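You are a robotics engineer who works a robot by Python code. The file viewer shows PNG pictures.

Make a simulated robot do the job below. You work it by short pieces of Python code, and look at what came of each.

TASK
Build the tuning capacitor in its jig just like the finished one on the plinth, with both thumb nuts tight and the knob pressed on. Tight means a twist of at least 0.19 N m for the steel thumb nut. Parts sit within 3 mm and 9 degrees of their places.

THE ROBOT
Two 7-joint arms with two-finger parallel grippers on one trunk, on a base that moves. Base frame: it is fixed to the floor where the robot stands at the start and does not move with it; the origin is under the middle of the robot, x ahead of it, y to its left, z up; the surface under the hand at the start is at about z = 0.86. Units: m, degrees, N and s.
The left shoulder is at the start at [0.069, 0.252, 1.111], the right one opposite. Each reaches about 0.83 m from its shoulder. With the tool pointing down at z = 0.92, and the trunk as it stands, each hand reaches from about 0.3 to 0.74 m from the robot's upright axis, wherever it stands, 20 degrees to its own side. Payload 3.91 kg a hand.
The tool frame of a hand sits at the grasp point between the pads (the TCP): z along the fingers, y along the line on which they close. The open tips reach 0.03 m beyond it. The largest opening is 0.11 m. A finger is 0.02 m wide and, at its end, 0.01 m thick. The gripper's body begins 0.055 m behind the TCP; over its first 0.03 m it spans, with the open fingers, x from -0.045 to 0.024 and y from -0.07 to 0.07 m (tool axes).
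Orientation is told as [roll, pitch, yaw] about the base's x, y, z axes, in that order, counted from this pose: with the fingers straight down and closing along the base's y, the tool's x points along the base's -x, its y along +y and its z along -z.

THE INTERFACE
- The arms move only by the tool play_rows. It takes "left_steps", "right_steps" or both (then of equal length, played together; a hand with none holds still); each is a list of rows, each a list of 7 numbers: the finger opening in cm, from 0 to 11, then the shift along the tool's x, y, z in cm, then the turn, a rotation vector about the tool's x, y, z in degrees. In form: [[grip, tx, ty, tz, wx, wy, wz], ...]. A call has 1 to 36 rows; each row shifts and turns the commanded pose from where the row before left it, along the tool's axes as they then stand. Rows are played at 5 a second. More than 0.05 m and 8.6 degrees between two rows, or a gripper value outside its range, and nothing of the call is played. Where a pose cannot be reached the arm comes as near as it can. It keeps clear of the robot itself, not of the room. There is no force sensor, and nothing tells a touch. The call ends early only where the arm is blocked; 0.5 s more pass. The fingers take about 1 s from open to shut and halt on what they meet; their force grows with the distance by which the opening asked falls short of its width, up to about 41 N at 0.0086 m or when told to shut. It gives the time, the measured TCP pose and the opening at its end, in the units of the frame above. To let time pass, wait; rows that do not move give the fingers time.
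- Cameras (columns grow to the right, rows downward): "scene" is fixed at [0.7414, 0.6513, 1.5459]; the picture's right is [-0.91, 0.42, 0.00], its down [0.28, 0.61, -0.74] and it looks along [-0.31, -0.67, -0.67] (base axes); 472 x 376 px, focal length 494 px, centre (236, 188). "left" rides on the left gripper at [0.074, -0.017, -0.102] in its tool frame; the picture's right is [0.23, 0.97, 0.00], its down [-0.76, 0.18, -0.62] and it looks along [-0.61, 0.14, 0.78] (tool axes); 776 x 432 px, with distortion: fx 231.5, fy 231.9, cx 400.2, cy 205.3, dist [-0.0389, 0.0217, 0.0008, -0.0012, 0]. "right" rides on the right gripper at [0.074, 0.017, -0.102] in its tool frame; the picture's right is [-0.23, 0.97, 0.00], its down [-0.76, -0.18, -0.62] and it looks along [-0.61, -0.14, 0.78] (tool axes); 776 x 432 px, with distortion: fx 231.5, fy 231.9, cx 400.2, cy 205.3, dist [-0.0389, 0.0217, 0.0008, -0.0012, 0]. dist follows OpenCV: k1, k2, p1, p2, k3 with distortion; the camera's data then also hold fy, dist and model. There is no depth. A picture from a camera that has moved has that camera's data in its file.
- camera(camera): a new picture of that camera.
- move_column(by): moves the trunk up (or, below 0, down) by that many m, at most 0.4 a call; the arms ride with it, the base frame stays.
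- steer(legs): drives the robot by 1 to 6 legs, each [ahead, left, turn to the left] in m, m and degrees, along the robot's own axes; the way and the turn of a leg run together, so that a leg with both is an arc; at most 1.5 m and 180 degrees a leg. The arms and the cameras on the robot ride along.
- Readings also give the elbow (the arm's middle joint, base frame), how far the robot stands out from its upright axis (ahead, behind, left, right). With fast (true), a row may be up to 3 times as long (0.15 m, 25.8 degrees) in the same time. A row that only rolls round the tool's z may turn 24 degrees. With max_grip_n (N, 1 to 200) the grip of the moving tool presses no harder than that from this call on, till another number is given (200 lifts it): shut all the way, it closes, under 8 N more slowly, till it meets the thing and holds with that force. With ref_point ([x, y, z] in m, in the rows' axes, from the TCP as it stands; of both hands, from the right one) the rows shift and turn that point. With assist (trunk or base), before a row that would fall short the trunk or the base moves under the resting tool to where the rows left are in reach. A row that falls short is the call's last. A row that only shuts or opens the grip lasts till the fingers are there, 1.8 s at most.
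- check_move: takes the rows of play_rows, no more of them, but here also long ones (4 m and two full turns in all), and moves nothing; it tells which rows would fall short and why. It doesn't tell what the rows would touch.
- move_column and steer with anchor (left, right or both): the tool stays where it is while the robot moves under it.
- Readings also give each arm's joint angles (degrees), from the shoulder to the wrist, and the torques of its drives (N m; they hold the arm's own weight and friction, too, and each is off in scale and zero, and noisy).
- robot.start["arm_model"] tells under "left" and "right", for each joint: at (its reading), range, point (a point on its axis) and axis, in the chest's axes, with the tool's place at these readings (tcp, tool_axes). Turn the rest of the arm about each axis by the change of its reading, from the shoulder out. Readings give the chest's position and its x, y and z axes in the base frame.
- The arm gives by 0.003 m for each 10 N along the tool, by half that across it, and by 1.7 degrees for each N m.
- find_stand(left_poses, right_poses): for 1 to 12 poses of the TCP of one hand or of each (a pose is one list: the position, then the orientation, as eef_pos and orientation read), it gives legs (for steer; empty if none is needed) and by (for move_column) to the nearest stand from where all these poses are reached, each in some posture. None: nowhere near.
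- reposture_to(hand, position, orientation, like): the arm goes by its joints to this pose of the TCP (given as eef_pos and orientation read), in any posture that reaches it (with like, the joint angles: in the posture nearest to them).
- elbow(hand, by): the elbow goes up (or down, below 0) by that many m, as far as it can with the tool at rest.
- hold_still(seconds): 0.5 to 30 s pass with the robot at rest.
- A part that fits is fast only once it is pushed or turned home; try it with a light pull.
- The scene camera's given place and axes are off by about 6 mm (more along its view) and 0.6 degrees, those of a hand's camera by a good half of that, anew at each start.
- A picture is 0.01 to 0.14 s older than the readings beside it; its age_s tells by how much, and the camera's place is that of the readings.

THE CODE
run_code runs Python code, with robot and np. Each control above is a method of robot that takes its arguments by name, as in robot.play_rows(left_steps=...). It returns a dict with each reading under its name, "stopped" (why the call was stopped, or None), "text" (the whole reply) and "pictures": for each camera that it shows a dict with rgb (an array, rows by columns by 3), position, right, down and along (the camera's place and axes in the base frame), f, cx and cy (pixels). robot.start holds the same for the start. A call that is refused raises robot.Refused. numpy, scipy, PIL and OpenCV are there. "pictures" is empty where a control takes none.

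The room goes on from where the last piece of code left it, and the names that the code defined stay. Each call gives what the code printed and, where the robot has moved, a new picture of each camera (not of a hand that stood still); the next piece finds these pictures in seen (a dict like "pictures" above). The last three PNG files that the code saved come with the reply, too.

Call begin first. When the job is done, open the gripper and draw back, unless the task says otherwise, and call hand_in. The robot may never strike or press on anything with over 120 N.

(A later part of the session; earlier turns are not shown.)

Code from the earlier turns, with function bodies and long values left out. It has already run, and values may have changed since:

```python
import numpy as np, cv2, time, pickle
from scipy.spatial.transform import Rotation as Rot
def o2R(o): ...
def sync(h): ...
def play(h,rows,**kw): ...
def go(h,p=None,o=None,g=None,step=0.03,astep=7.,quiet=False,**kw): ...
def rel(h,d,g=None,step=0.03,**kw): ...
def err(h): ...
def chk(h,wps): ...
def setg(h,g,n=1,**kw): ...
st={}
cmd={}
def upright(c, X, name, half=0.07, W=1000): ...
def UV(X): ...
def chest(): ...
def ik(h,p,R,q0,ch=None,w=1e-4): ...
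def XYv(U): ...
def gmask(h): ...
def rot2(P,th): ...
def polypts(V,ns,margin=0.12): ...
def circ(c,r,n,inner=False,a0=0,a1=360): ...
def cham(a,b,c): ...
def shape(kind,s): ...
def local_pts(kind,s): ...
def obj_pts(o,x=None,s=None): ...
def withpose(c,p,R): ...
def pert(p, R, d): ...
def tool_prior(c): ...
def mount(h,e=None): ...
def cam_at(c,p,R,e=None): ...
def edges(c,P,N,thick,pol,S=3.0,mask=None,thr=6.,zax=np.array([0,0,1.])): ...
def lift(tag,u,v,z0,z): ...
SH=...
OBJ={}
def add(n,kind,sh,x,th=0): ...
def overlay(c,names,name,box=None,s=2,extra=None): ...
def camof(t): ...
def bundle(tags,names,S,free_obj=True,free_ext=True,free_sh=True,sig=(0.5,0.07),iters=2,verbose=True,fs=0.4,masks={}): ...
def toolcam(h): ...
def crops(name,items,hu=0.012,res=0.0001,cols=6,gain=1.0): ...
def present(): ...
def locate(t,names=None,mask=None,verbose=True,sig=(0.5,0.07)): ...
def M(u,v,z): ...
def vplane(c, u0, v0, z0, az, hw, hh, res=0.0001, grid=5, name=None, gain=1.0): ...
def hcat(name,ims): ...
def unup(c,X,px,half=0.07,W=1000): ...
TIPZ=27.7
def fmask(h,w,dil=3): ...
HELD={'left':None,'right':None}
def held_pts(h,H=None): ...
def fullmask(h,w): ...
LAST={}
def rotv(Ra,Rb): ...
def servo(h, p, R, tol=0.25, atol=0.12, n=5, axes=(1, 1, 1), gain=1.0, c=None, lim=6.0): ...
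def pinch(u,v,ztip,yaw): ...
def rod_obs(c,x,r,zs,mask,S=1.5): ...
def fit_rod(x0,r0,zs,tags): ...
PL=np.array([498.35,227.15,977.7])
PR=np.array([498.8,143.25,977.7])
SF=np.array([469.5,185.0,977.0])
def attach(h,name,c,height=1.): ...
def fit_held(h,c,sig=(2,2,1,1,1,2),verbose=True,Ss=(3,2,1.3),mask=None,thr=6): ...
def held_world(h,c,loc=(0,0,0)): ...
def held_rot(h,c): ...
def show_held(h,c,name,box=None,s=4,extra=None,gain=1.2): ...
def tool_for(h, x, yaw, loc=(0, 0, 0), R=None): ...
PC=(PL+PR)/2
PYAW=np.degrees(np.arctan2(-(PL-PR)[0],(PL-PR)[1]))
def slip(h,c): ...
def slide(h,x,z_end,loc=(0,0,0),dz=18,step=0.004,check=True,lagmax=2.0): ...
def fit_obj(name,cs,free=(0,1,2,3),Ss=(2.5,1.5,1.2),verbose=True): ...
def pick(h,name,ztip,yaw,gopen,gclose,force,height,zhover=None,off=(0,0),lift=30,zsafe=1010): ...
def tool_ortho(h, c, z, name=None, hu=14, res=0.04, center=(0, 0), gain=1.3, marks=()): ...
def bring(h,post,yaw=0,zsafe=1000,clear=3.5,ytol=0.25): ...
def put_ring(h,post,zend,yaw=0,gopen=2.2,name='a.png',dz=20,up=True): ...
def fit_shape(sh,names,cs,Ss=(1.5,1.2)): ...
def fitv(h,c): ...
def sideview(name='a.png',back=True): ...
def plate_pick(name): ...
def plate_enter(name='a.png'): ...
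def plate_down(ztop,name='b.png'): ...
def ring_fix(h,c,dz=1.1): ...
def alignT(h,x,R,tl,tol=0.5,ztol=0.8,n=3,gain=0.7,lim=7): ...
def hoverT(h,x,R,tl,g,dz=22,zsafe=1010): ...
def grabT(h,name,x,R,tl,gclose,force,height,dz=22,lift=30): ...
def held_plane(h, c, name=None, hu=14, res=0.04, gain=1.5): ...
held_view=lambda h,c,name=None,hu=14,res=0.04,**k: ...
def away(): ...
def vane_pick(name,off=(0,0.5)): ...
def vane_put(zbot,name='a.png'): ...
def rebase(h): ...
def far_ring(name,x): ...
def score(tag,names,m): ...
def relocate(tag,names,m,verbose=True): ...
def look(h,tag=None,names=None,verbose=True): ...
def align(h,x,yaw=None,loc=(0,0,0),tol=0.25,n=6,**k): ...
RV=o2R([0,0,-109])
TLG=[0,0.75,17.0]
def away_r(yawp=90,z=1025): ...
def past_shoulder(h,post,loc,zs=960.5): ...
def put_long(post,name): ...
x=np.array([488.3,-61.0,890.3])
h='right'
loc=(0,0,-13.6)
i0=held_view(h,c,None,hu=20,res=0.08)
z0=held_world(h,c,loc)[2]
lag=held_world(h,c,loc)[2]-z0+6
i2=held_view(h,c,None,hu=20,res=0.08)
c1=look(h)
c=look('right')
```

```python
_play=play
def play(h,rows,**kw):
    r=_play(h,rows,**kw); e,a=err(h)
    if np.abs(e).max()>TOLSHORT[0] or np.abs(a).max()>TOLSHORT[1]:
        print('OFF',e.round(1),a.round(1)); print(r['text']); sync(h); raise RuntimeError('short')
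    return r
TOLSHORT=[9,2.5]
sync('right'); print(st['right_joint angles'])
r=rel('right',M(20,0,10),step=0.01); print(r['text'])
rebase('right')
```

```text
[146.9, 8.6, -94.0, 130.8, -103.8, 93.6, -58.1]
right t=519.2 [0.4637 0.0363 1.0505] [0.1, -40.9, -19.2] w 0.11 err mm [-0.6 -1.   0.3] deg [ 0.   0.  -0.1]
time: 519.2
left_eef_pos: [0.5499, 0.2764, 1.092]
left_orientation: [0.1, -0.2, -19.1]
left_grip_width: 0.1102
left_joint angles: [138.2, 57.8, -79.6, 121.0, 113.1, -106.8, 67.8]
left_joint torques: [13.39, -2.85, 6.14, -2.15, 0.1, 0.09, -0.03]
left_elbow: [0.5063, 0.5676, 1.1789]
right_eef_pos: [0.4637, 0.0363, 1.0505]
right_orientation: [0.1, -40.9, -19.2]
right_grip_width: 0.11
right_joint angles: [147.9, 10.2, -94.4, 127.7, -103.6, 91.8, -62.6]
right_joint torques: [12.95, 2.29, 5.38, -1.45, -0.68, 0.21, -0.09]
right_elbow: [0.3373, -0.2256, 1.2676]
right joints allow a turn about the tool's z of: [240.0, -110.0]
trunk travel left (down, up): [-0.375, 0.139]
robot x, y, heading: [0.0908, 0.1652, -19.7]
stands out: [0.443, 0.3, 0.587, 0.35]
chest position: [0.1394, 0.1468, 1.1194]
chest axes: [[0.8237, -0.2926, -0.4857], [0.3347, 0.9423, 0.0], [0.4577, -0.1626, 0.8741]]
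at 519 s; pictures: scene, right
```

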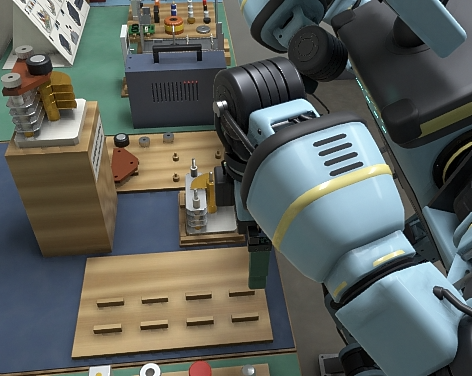

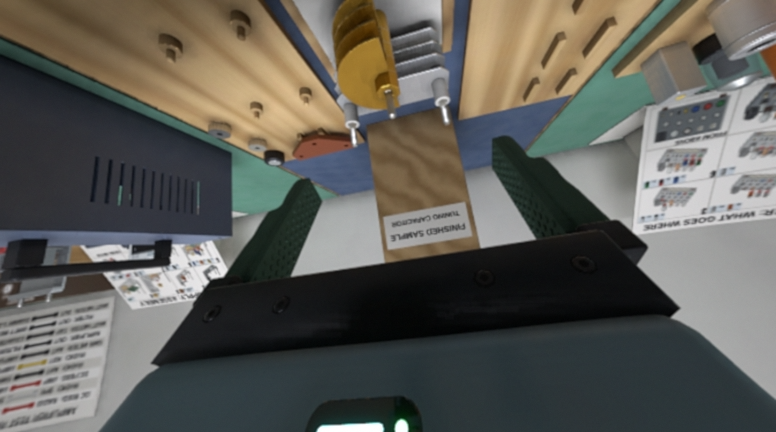

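```python
go('right',M(470,60,1080),[0,0,-19])
RE=o2R([0,-12,71])
r=chk('right',[(M(520,20,1080),[0,0,20]),(M(560,20,1060),[0,-6,50]),(M(600,25,1040),RE),(M(643,30,910),RE)])
r=chk('right',[(M(500,20,1080),[0,0,-100]),(M(500,20,1080),[0,0,-190]),(M(520,20,1080),[0,0,-270]),(M(600,25,1040),RE),(M(643,30,910),RE),(M(600,25,1040),RE),(M(484,180,1030),RE),(M(484,180,980),RE)])
for q0 in(np.array(st['right_joint angles']),):
    for P_ in(M(643,30,910),M(484,180,980)):
        q,e=ik('right',P_,o2R([0,-12,71])@Rot.from_euler('z',90,degrees=True).as_matrix(),q0); print(q.round(0),e)
print(st['right_joint angles'])
```

```text
right t=520.8 [ 0.4631 -0.0958  1.0819] [0.2, 0.1, -18.8] w 0.11 err mm [-0.8  0.5  1.9] deg [0.2 0.  0.2]
right hand would fall short: row 2, 3, 4 (row 2: joint 7 at its end (1 is at the shoulder); short by 0.018 m and 13.0 degrees; another posture of the arm reaches the last pose; with assist the robot looks for a place from which the rows are in reach)
every row is in reach
[ 120.   28.  -94.   74.  -80.   79. -136.] 1.1786071085558391e-08
[128.  21. -90. 104. -80.  79. -97.] 3.726293990258585e-09
[140.2, 33.3, -87.3, 108.4, -68.3, 97.5, -103.7]
at 521 s; pictures: scene, right
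```

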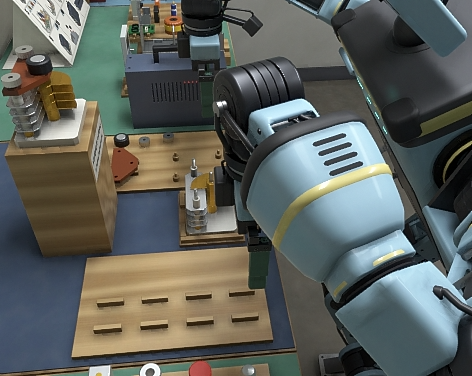

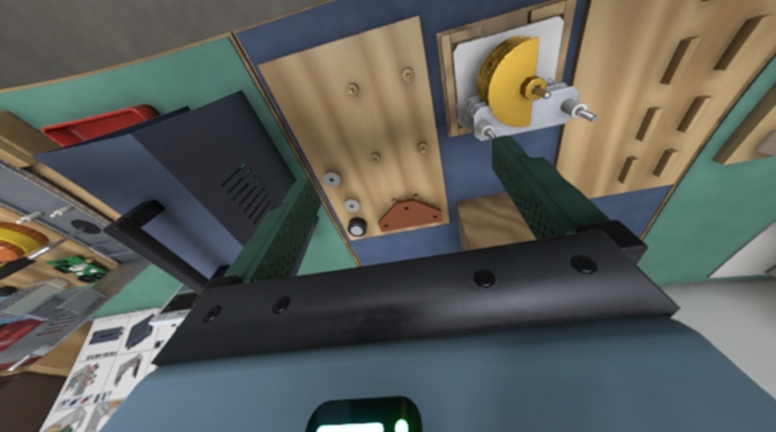

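```python
go('right',M(490,20,1085),[0,0,-100],g=6.6,quiet=True)
go('right',M(490,20,1085),[0,0,-190],quiet=True)
go('right',M(520,20,1085),[0,0,-270]); print(st['right_joint angles'])
go('right',M(600,25,1060),RE); print(st['right_joint angles'])
xE=OBJ['E']['x']; th=np.radians(xE[3]); gc=np.array([xE[0]-14.44*np.cos(th),xE[1]-14.44*np.sin(th),xE[2]])
RE=o2R([0,-12,71+xE[3]]); TLE=[0,0.75,20.5]
c=hoverT('right',gc,RE,TLE,6.6,dz=26,zsafe=1030); print(st['right_joint angles'])
overlay(c,present(),'a.png',(200,20,600,260),3.6)
```

```text
right t=529.8 [ 0.4978 -0.1505  1.0849] [-0.2, 0.0, 90.0] w 0.0656 err mm [-0.4 -0.1 -0.1] deg [-0.  -0.2  0. ]
[152.7, 34.2, -106.7, 99.5, -62.5, 88.9, 131.4]
right t=531.0 [ 0.5754 -0.1725  1.0597] [-0.1, -12.1, 71.1] w 0.0656 err mm [-0.1 -0.8 -0.3] deg [ 0.1 -0.1  0.1]
[144.3, 31.7, -106.4, 82.4, -60.3, 81.6, 136.6]
  alignT p371 err [-0.33  3.02  1.41] ang [-0.05  0.15  0.29]
  alignT p372 err [-0.55 -0.12  0.28] ang [-0.04  0.18  0.29]
[133.3, 26.7, -111.4, 74.2, -64.5, 71.1, 130.7]
at 534 s; pictures: scene, right, a.png
```

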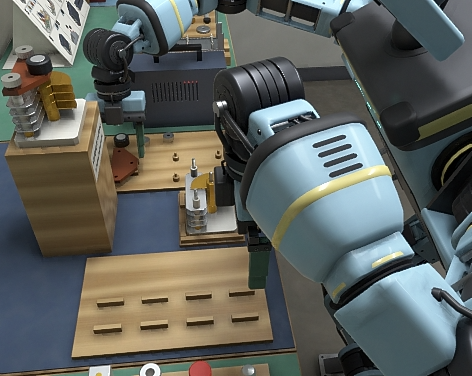

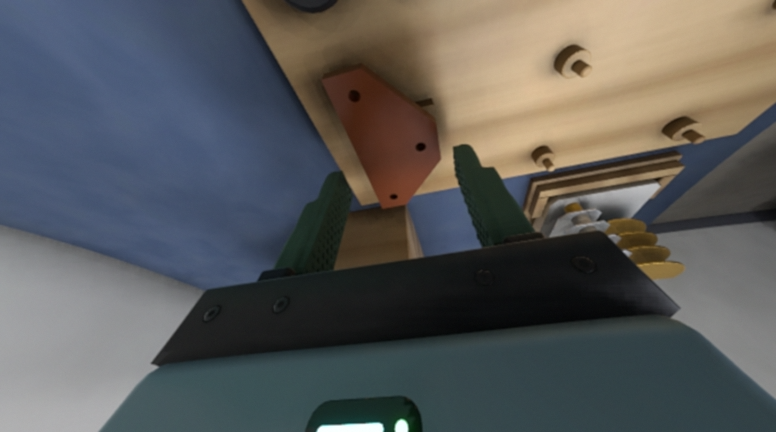

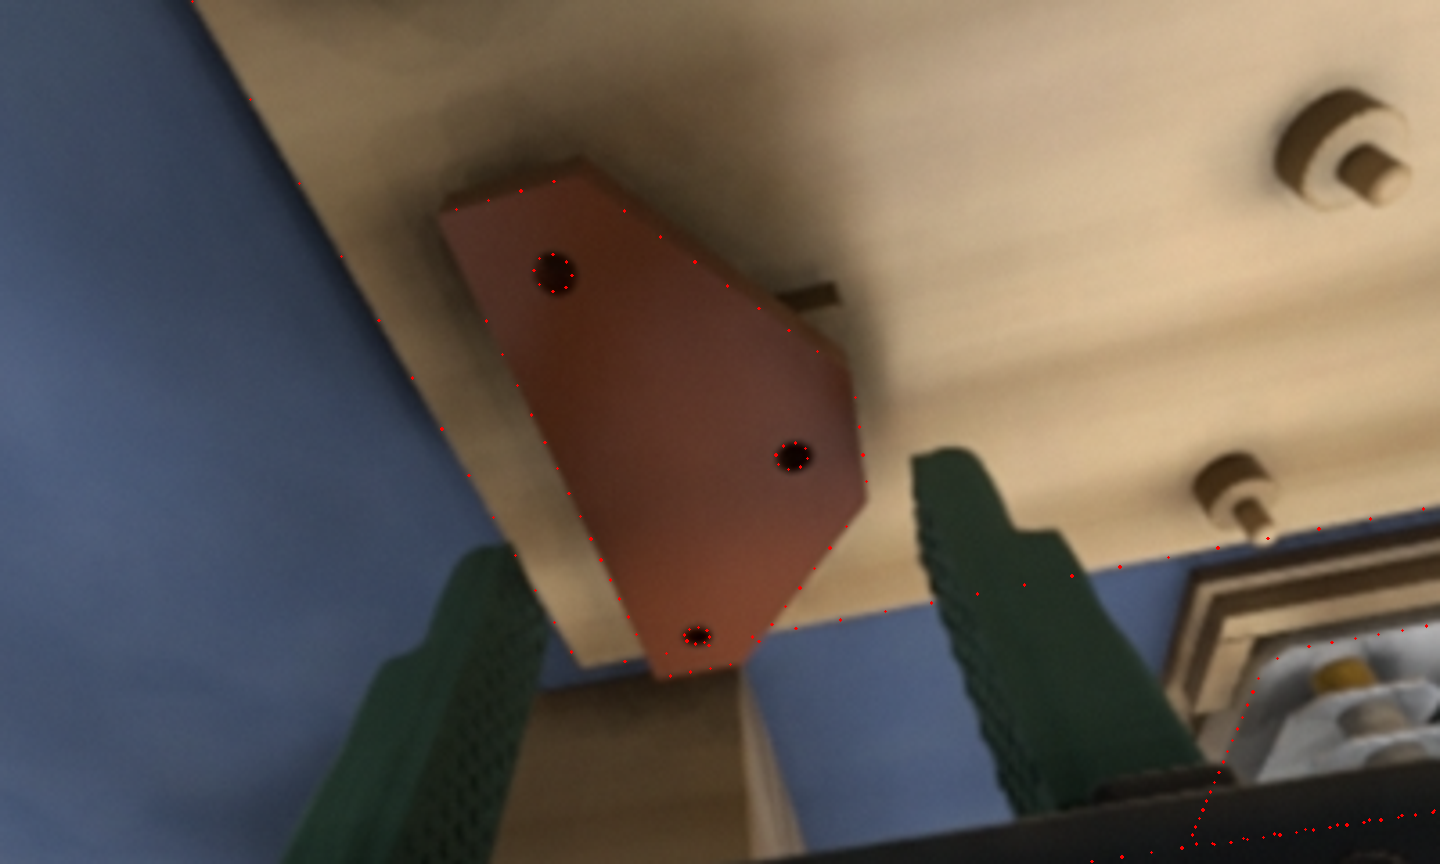

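```python
h='right'
rel(h,M(0,0,-26+LAST[h]['e'][2]*0.7),step=0.005,quiet=True)
c=alignT(h,gc,RE,TLE)
setg(h,4.4,max_grip_n=20)
c=look(h); attach(h,'E',c,7.0); print(HELD[h]['t'])
rel(h,M(0,0,30),step=0.006)
c=look(h); fit_held(h,c,(1,1,0.3,0.3,0.3,0.6)); print(held_rot(h,c))
show_held(h,c,'a.png')
```

```text
alignT p373 err [-0.53 -0.61 -0.46] ang [-0.03  0.16  0.33]
  alignT p374 err [-0.54 -0.93 -0.36] ang [-0.03  0.16  0.29]
  alignT p375 err [ 0.59 -0.19 -0.35] ang [-0.03  0.18  0.28]
  alignT p376 err [ 0.58 -0.14 -0.39] ang [-0.04  0.18  0.27]
right t=537.5 [ 0.6165 -0.1795  0.9099] [-0.1, -12.1, 71.4] w 0.0534 err mm [-1.7  0.8  1. ] deg [ 0.1 -0.1  0.1]
p377 tool UV [643.39  29.61 908.92] o [ -0.17 -12.13  71.34] true-cmd [ 0.17 -1.15  0.04] dp [ 1.49 -1.26 -0.76  0.05  0.03 -0.08] sd [0.16 0.18 0.17]
[ -0.0908 -14.0345  20.9829]
right t=539.0 [ 0.618  -0.1816  0.9375] [-0.2, -12.1, 71.4] w 0.0534 err mm [-0.2 -1.3 -1.4] deg [ 0.  -0.2  0.1]
p378 tool UV [643.33  29.86 938.14] o [ -0.27 -12.05  71.42] true-cmd [ 0.12 -0.9  -0.73] dp [ 0.3  -0.18 -0.38 -0.03 -0.02 -0.01] sd [0.18 0.27 0.2 ]
held t [ -0.3 -13.5  20.9] d [-0.21  0.54 -0.08  0.02  0.13  0.08] n 43 med 0.1 sd [0.19 0.1  0.24 0.25 0.17 0.13]
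[-0.2116 -0.1056  0.2526]
at 539 s; pictures: scene, right, a.png
```

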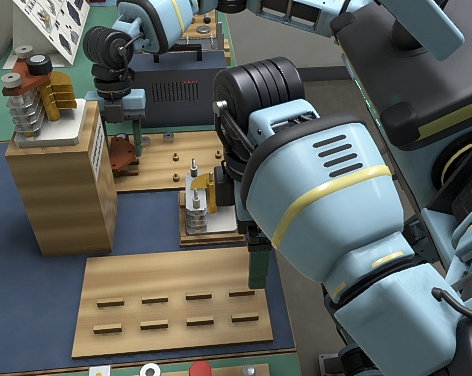

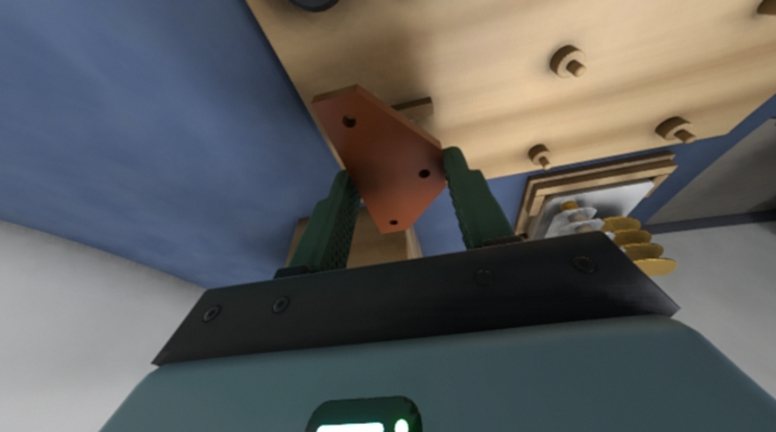

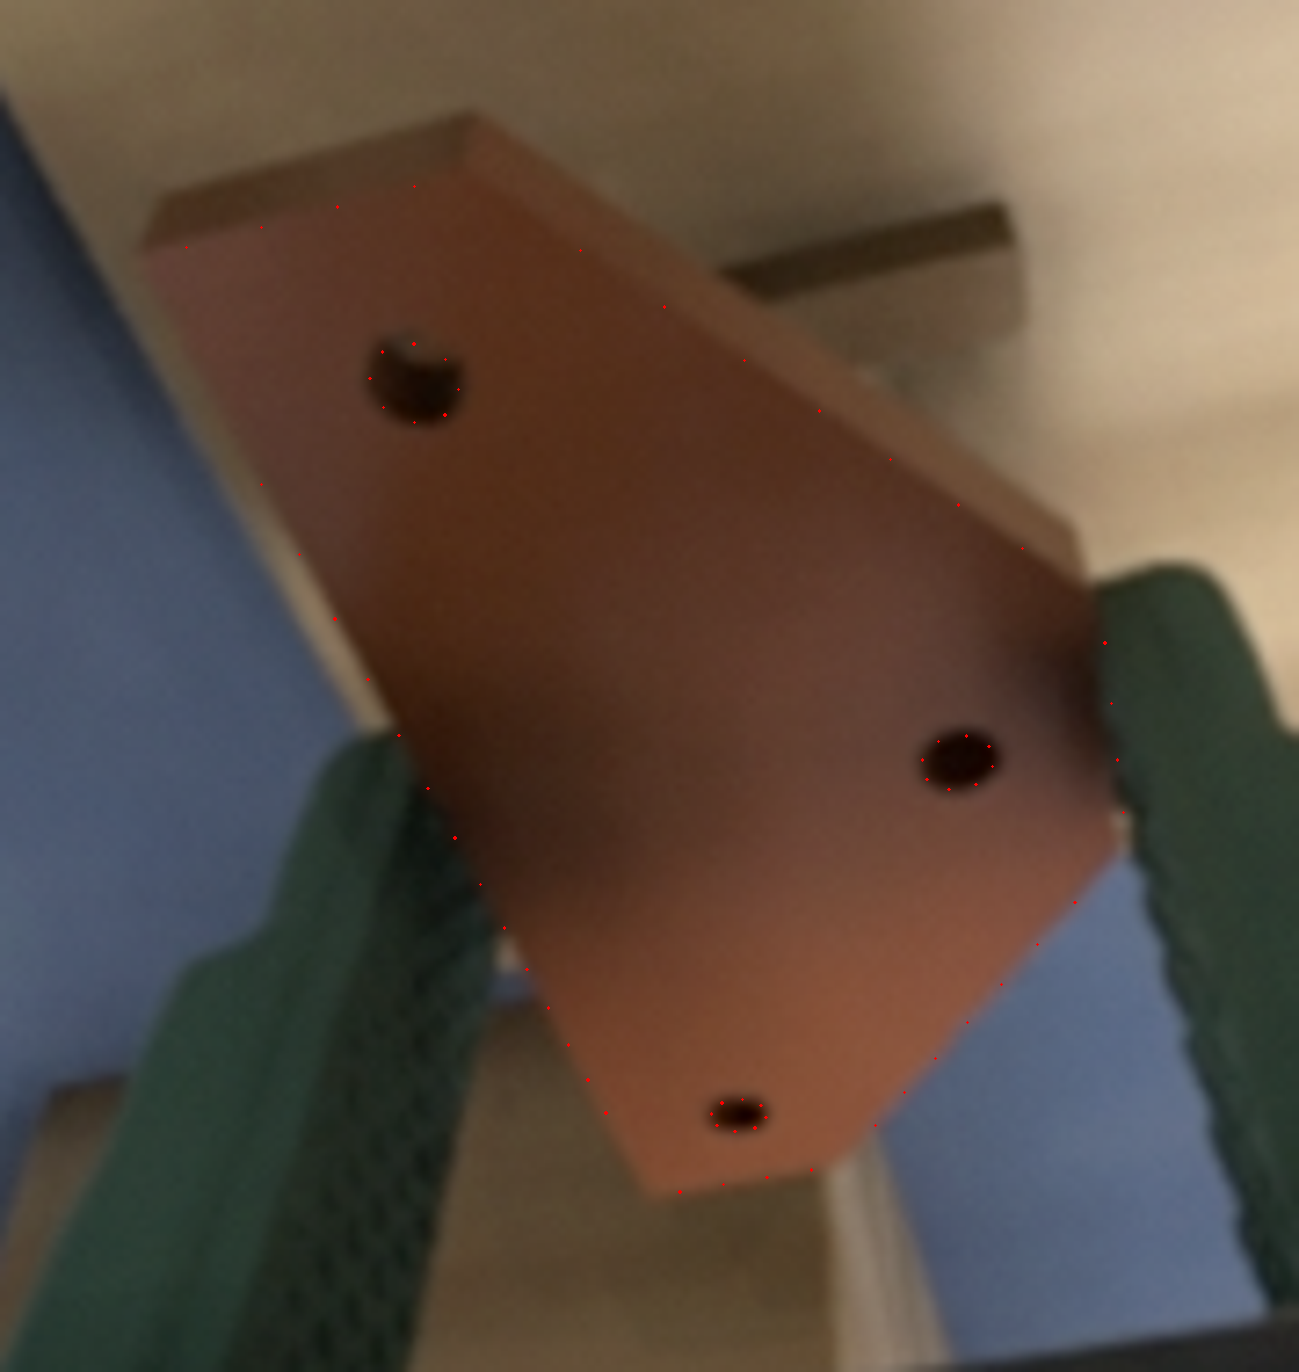

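```python
SH['end'][6]=3.2; SH['end'][8]=3.2
go(h,*tool_for(h,[640,30,1012],PYAW),quiet=True)
go(h,*tool_for(h,[540,40,1012],PYAW),quiet=True)
go(h,*tool_for(h,[PC[0],PC[1],1012],PYAW)); print(st['right_joint angles'])
go(h,*tool_for(h,[PC[0],PC[1],990],PYAW),step=0.008); print(st['right_joint angles'])
c=look(h); fit_held(h,c,(1,1,0.3,0.3,0.3,0.6))
overlay(c,['base','lb','rb','A4'],'a.png',(200,20,620,260),3.5,extra=XYv(np.array([PL,PR,SF])/1000))
```

```text
right t=543.1 [0.5136 0.013  1.0338] [-0.2, -12.6, 71.3] w 0.0534 err mm [-3.8  0.4  1.5] deg [ 0.3 -0.1 -0.2]
[146.9, 19.1, -104.4, 102.0, -61.9, 68.5, 165.8]
right t=544.1 [0.5164 0.0127 1.0114] [-0.2, -12.5, 71.3] w 0.0534 err mm [-1.   0.1  1.1] deg [ 0.2 -0.1 -0.2]
[145.8, 18.8, -106.9, 103.2, -63.6, 65.4, 166.1]
p379 tool UV [ 484.1   179.63 1011.06] o [ -0.22 -12.52  71.34] true-cmd [-0.95 -0.74  0.73] dp [ 0.16 -0.44 -0.26  0.03  0.02 -0.  ] sd [0.18 0.17 0.18]
held t [ -0.03 -13.41  20.72] d [ 0.27  0.08 -0.19  0.02 -0.01  0.1 ] n 39 med 0.09 sd [0.22 0.1  0.24 0.26 0.17 0.14]
at 544 s; pictures: scene, right, a.png
```

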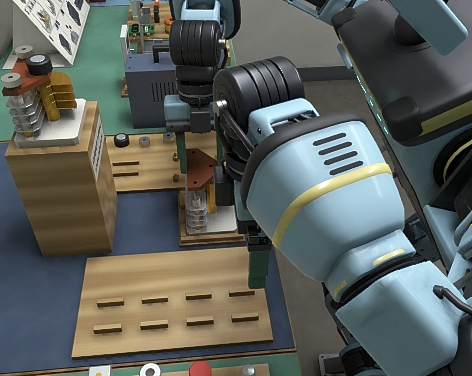

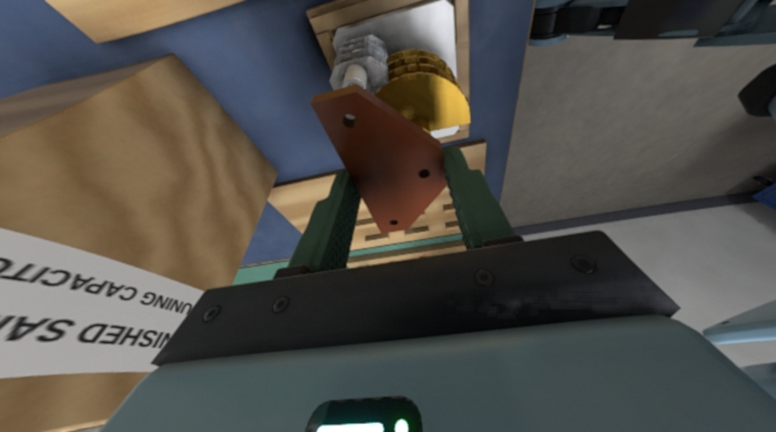

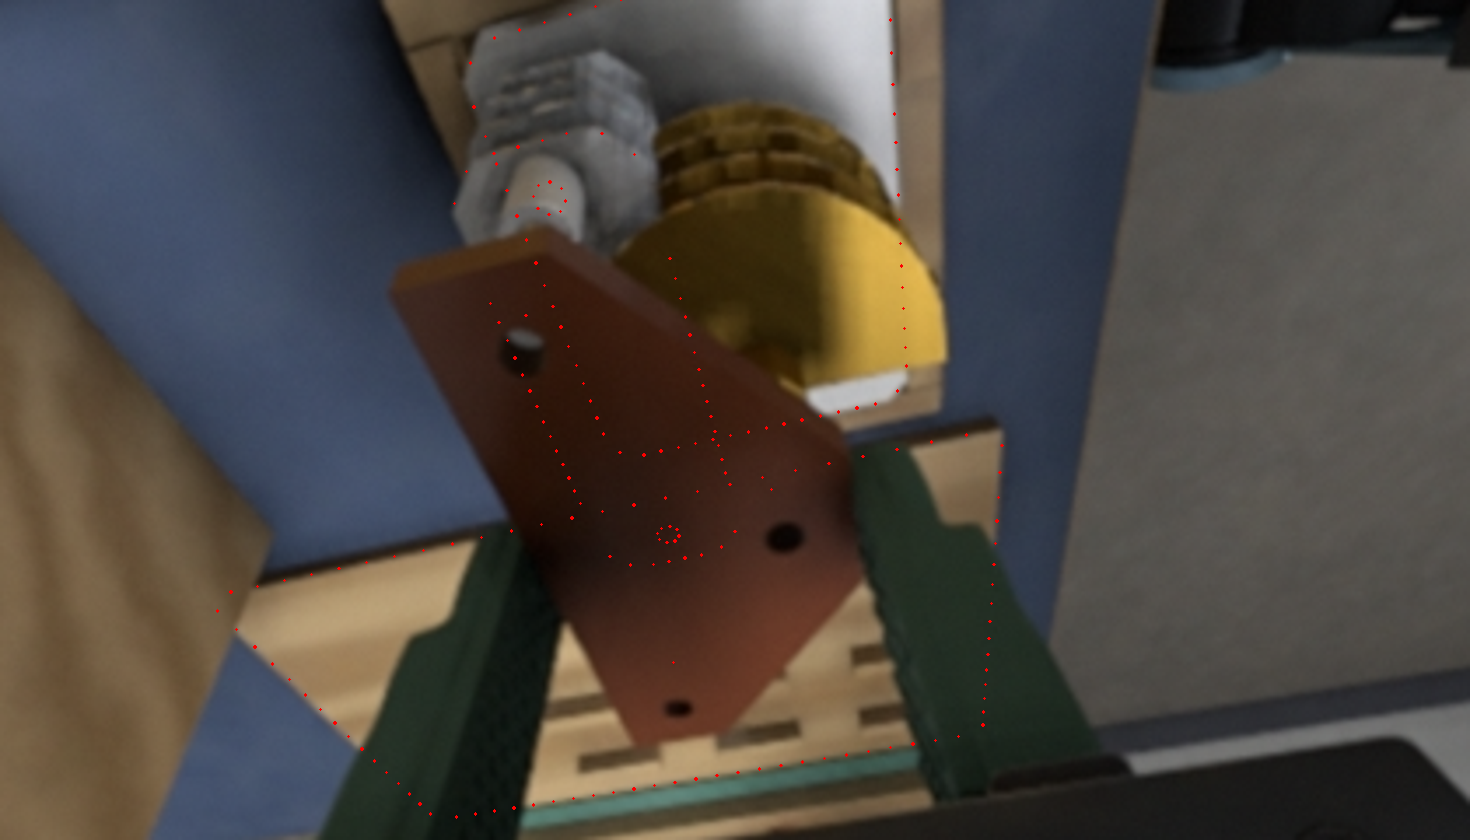

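```python
OBJ['B4']['gone']=False
loc=(0,0,-7)
c=align(h,[PC[0],PC[1]+0.1,980.0],PYAW,loc,tol=0.3)
for nm,l,P_ in(('L',(0,42,-7),PL),('R',(0,-42,-7),PR),('S',(-29,0,-7),SF)): print(nm,(held_world(h,c,l)-P_).round(2))
print(held_rot(h,c),st['right_joint angles'])
OBJ['B4']['gone']=True
cl=look('left')
w=held_world(h,c); OBJ['Ej']=dict(kind='end',sh='end',x=np.r_[w,held_rot(h,c)[2]],gone=True); fit_obj('Ej',[cl],free=(0,1,3))
overlay(cl,['Ej'],'a.png',(0,60,220,220),6,extra=XYv(np.array([PL,PR,SF])/1000))
```

```text
align p380 err [ 0.7   0.67 -4.06] ang [-0.2   0.05  0.32]
  align p381 err [-0.05  0.97 -0.21] ang [-0.25 -0.01  0.24]
  align p382 err [ 0.14  0.05 -0.47] ang [-0.24  0.09  0.2 ]
L [0.01 0.1  2.96]
R [-0.29 -0.    2.59]
S [-0.06  0.2   3.47]
[ 0.2555 -0.0134  0.1046] [145.4, 18.6, -107.1, 103.0, -63.9, 65.1, 166.1]
p383 tool UV [ 429.69  441.   1091.71] o [  0.04  -0.22 -19.19] true-cmd [-0.31  1.    1.71] dp [ 0.09  0.73  0.07  0.01 -0.03 -0.04] sd [0.34 0.19 0.27]
Ej fit [498.71 185.84 987.47   0.15] moved [0.28 0.62 0.   0.04] n 47 med 0.13
at 545 s; pictures: scene, right, a.png
```

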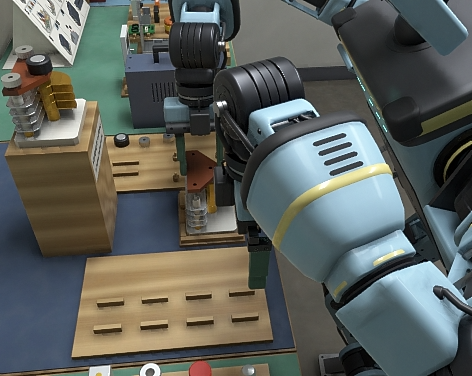

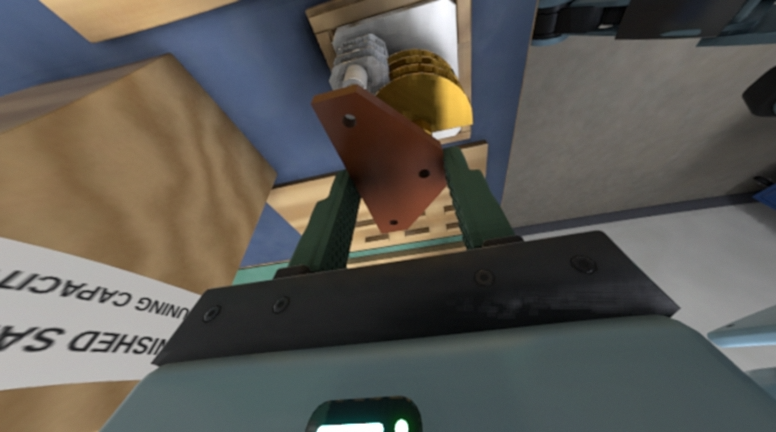

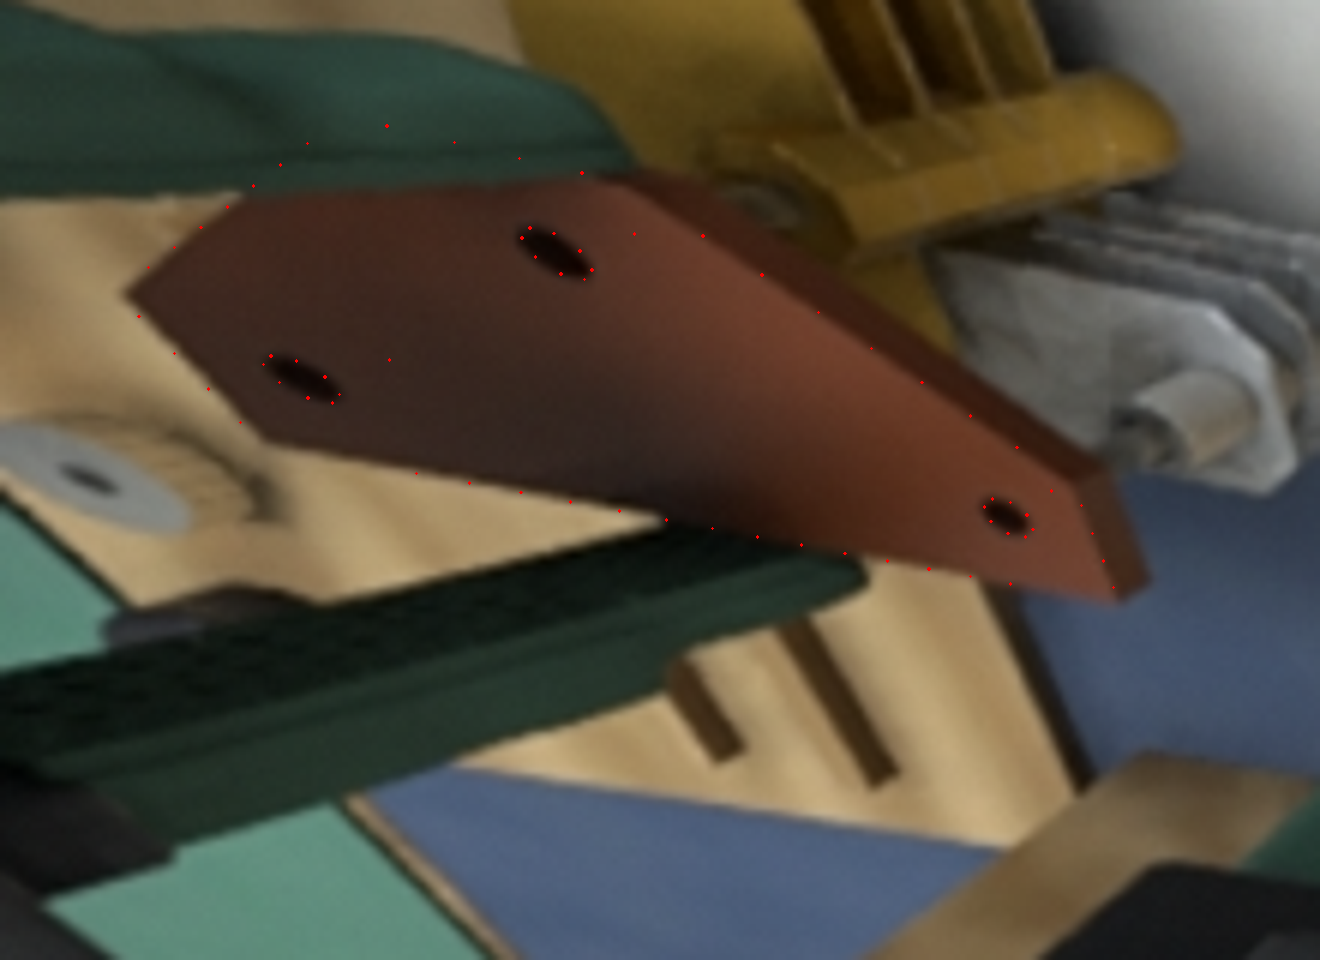

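```python
OBJ['B4']['gone']=False
c=look(h,verbose=False); tgt=np.array([PC[0],PC[1],0])
c=slide(h,tgt,974.5,loc=loc,dz=6,step=0.0015,lagmax=1.6)
show_held(h,c,'a.png',extra=[PL,PR,SF])
if not c.get('blocked'):
    c=slide(h,tgt,962.7,loc=loc,dz=6,step=0.002,lagmax=1.6)
    show_held(h,c,'b.png',extra=[PL,PR,SF])
```

```text
slide p385 xy err [-0.22 -0.38] z 974.5 lag -0.0 true-cmd [-0.2 -0.5  0.3] slip [ 0.1  0.1 -0.3  0.1  0.3  0.1]
  slide p386 xy err [-0.28 -0.34] z 968.1 lag -0.4 true-cmd [-0.  -0.3 -0.1] slip [-1.8 -0.2  0.9  0.7  1.   0.3]
  !! resistance
at 547 s; pictures: scene, right, a.png, b.png
```

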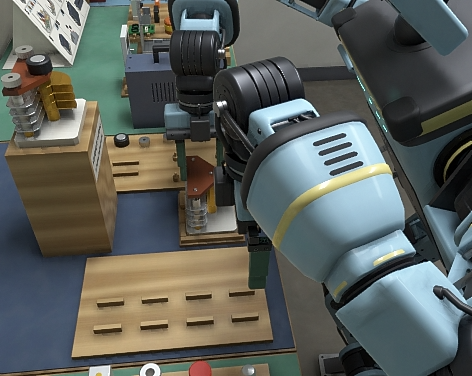

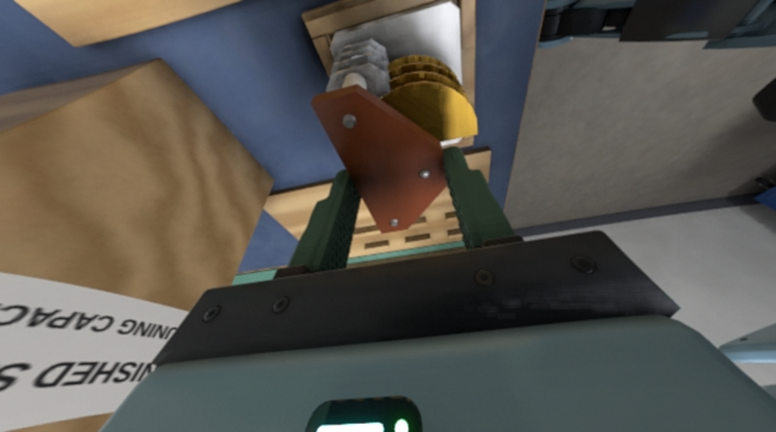

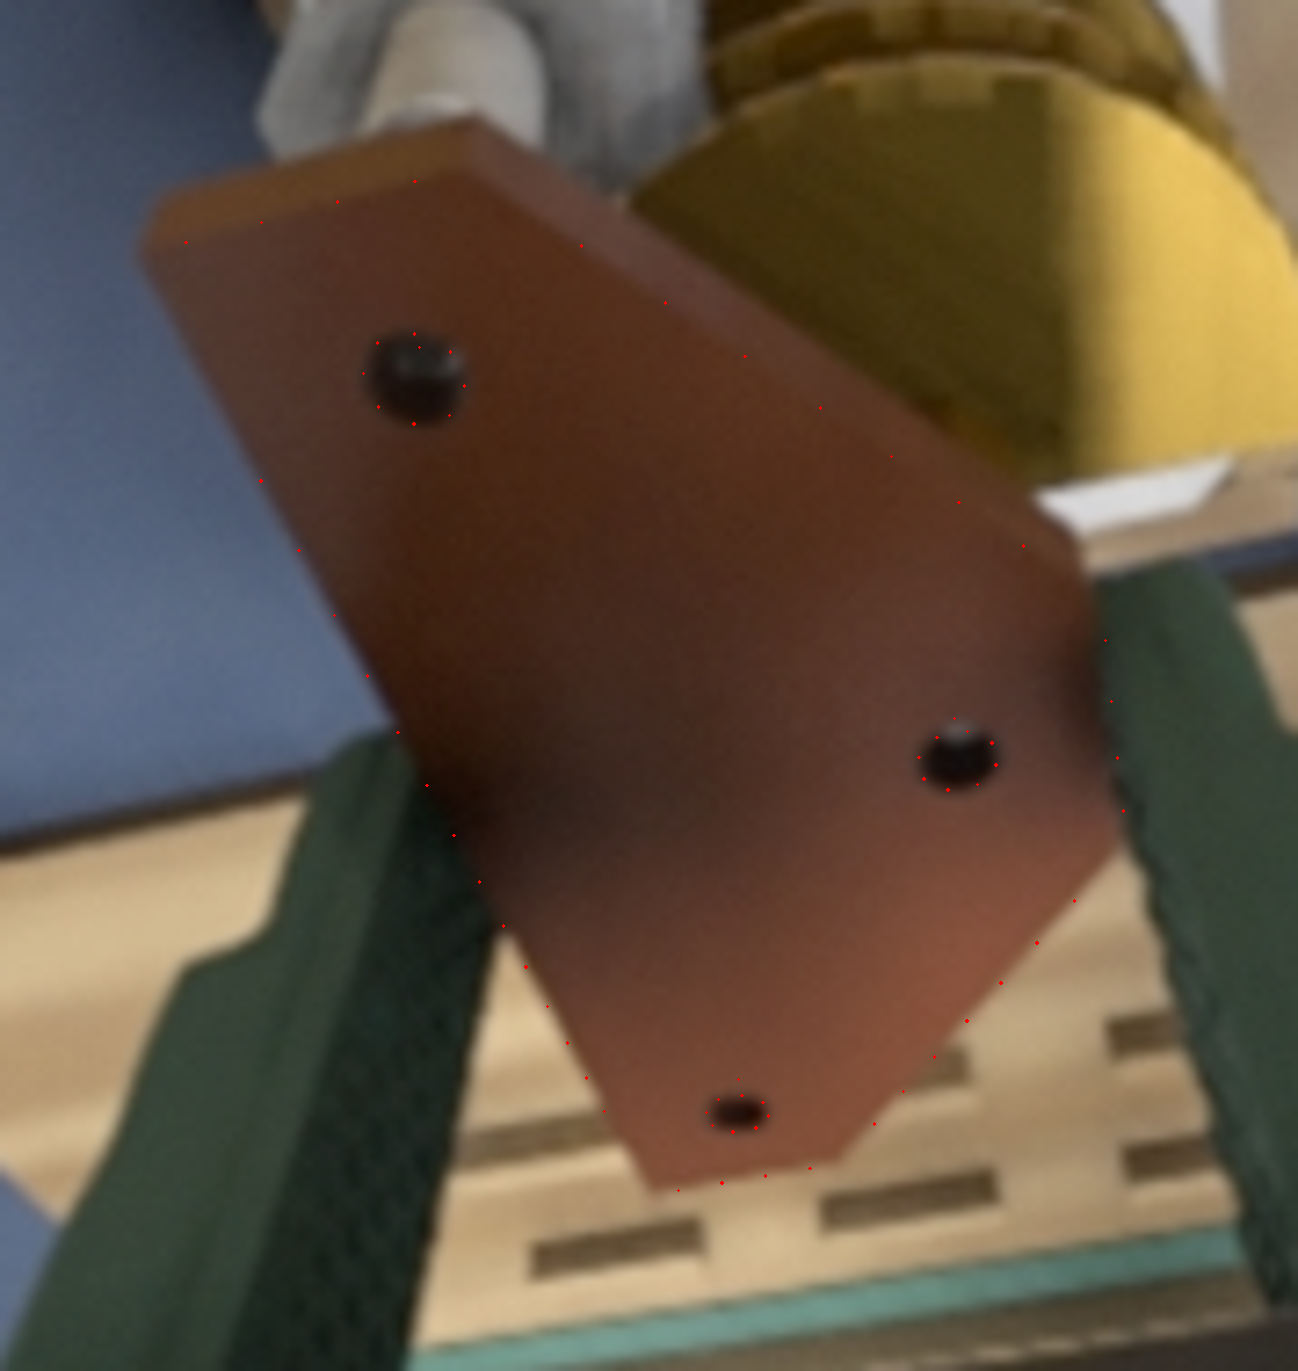

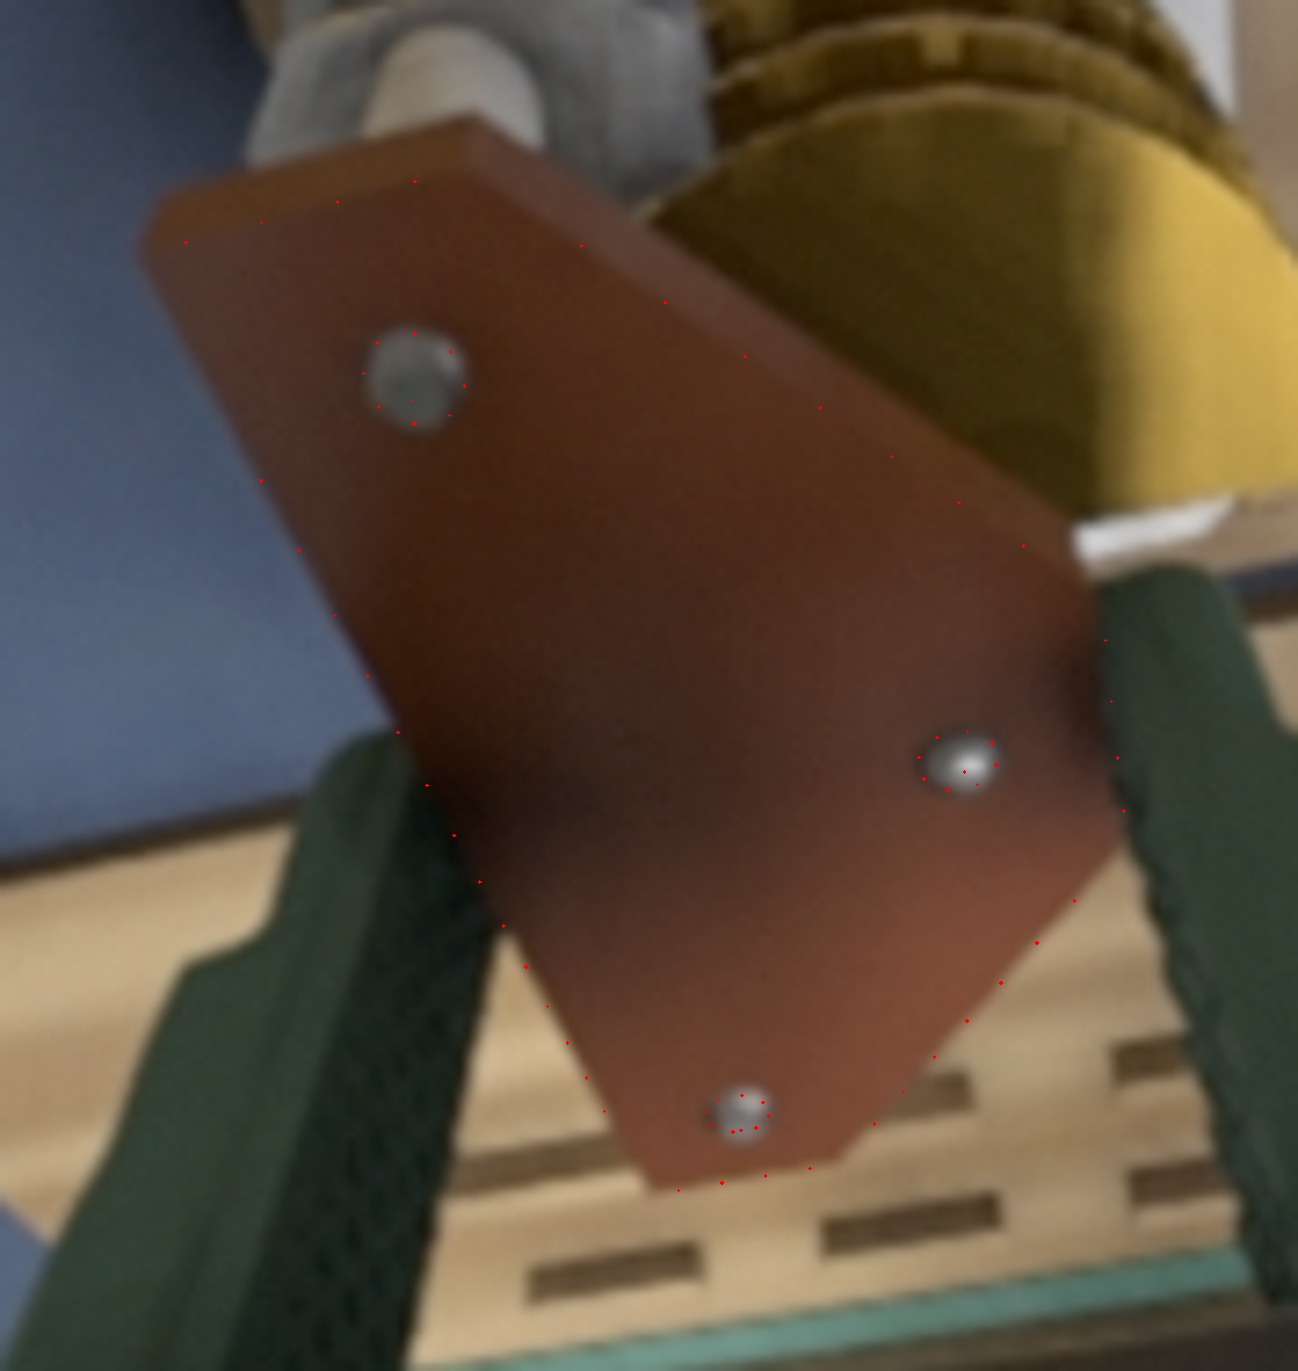

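```python
c=past_shoulder(h,tgt,loc)
c=slide(h,tgt,955.3,loc=loc,dz=6,step=0.0015,lagmax=1.6,check=False)
show_held(h,c,'a.png',extra=[PL,PR,SF])
```

```text
slide p387 xy err [-0.18 -0.41] z 962.6 lag -0.1 true-cmd [-0.  -0.1 -0.2] slip [0. 0. 0. 0. 0. 0.]
  shoulder z 961.7 xy err [-0.41 -0.3 ]
  align p389 err [-0.05 -0.   -0.52] ang [0. 0. 0.]
  shoulder z 960.1 xy err [-0.11  0.01]
  align p391 err [0.21 0.07 0.98] ang [0. 0. 0.]
  shoulder z 960.6 xy err [-0.47 -0.35]
  align p393 err [-0.3  -0.21 -1.  ] ang [0. 0. 0.]
  align p394 err [-0.23  0.08  0.28] ang [0. 0. 0.]
  shoulder z 960.8 xy err [-0.4   0.21]
  align p396 err [-0.18  0.1   0.05] ang [0. 0. 0.]
  shoulder z 960.6 xy err [-0.43  0.11]
  align p398 err [-0.27  0.14  0.5 ] ang [0. 0. 0.]
  align p399 err [-0.16  0.47  0.32] ang [0. 0. 0.]
  align p400 err [-0.49 -0.45 -0.89] ang [0. 0. 0.]
  align p401 err [ 0.27 -0.4  -0.16] ang [0. 0. 0.]
  shoulder z 958.6 xy err [ 0.17 -0.26]
  slide p403 xy err [ 0.2  -0.36] z 957.4 lag 2.1 true-cmd [0.3 0.2 2.6] slip [0. 0. 0. 0. 0. 0.]
  !! resistance
at 561 s; pictures: scene, right, a.png
```

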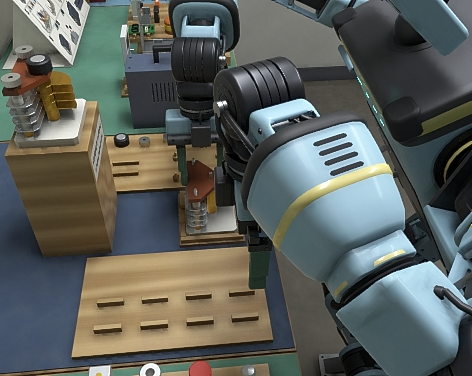

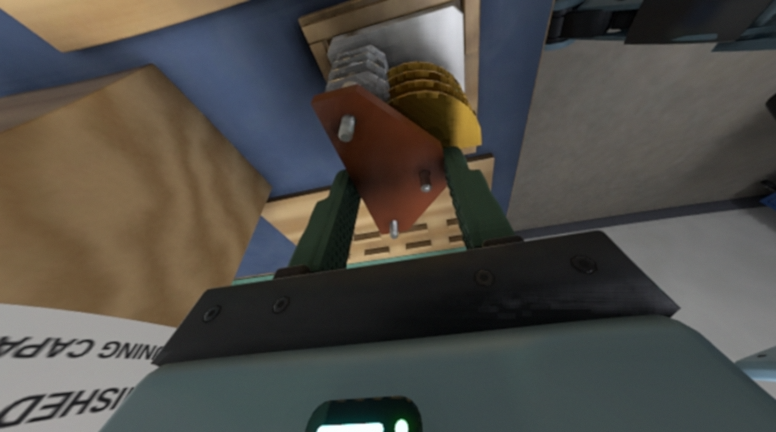

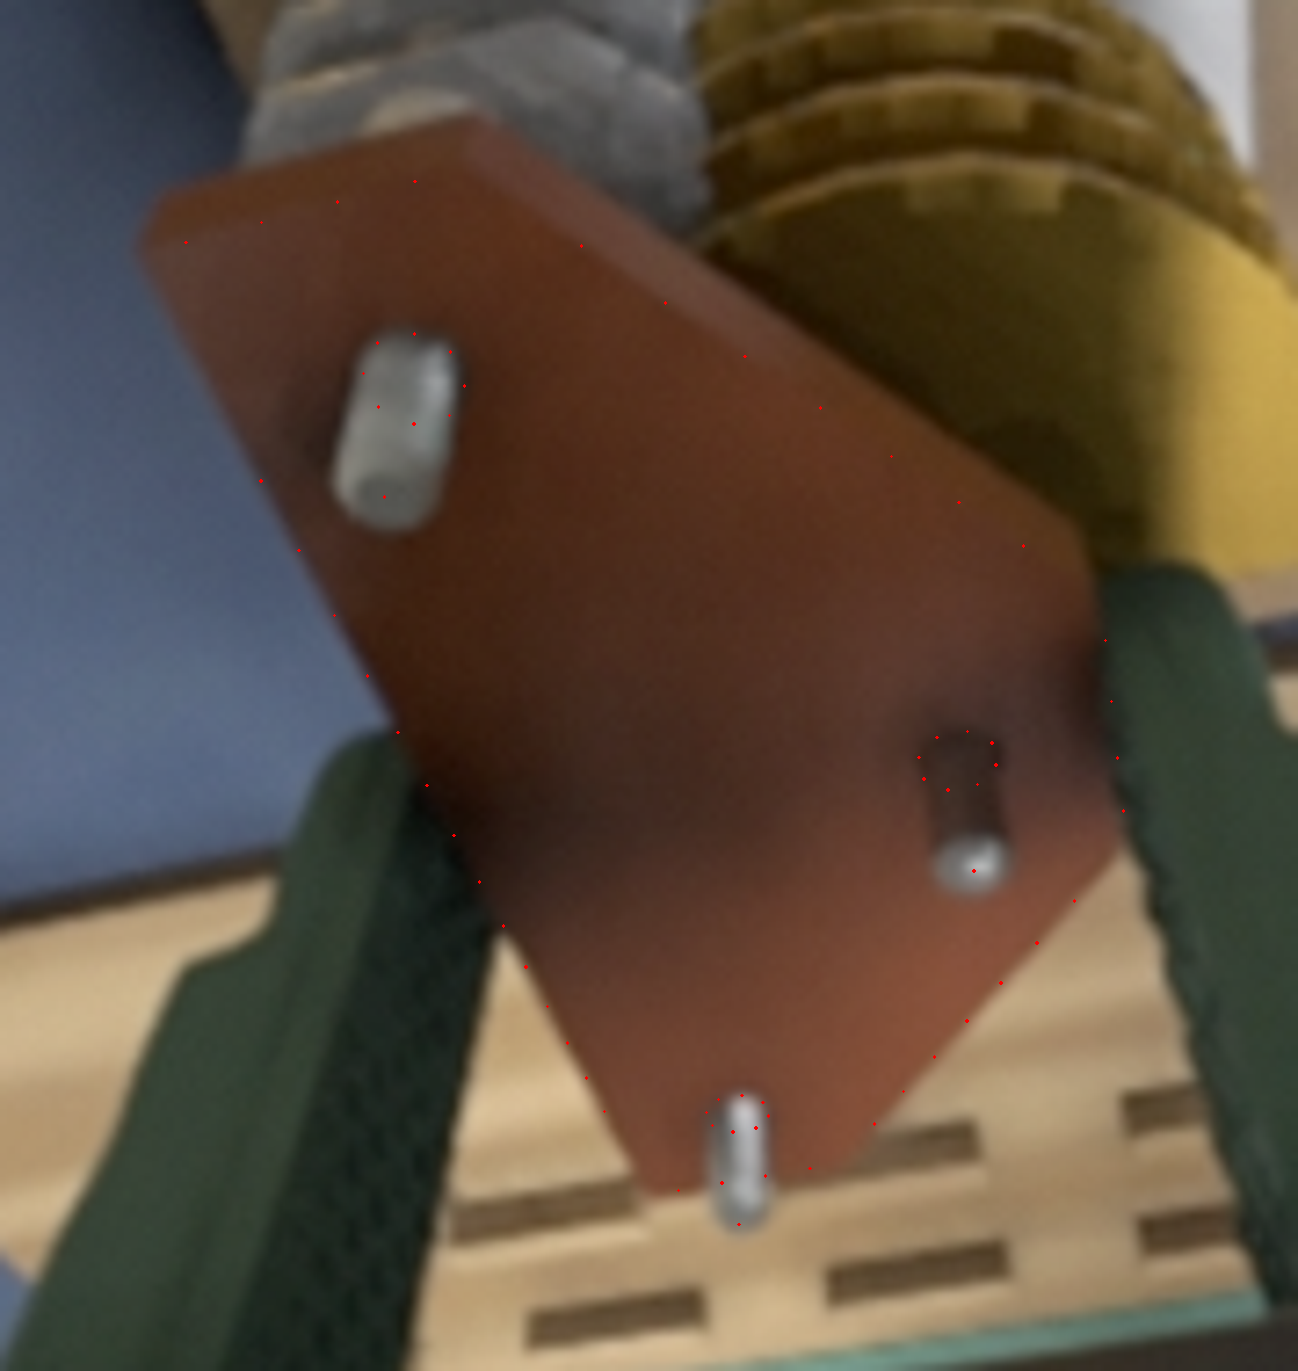

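```python
rel(h,M(0,0,1.8),step=0.002,quiet=True); c=look(h)
print(held_world(h,c))
r=chk('left',[(M(440,420,1030),[0,-30,-80]),(M(470,370,990),[0,-45,-100])])
cl=look('left')
hcat('a.png',[vplane(cl,*PL[:2],955,None,25,30,res=0.00008),vplane(cl,*SF[:2],955,None,25,30,res=0.00008)])
```

```text
p404 tool UV [484.8  180.9  985.46] o [ -0.33 -12.2   71.44] true-cmd [ 0.21 -0.04  1.69] dp [ 1.66  0.31 -0.26 -0.02  0.04 -0.  ] sd [0.11 0.16 0.3 ]
[498.2961 185.3897 965.2896]
every row is in reach
p405 tool UV [ 429.78  441.03 1091.89] o [  0.03  -0.18 -19.17] true-cmd [-0.22  1.03  1.89] dp [ 0.39  0.64  0.29  0.02  0.01 -0.02] sd [0.26 0.19 0.26]
at 562 s; pictures: scene, a.png
```

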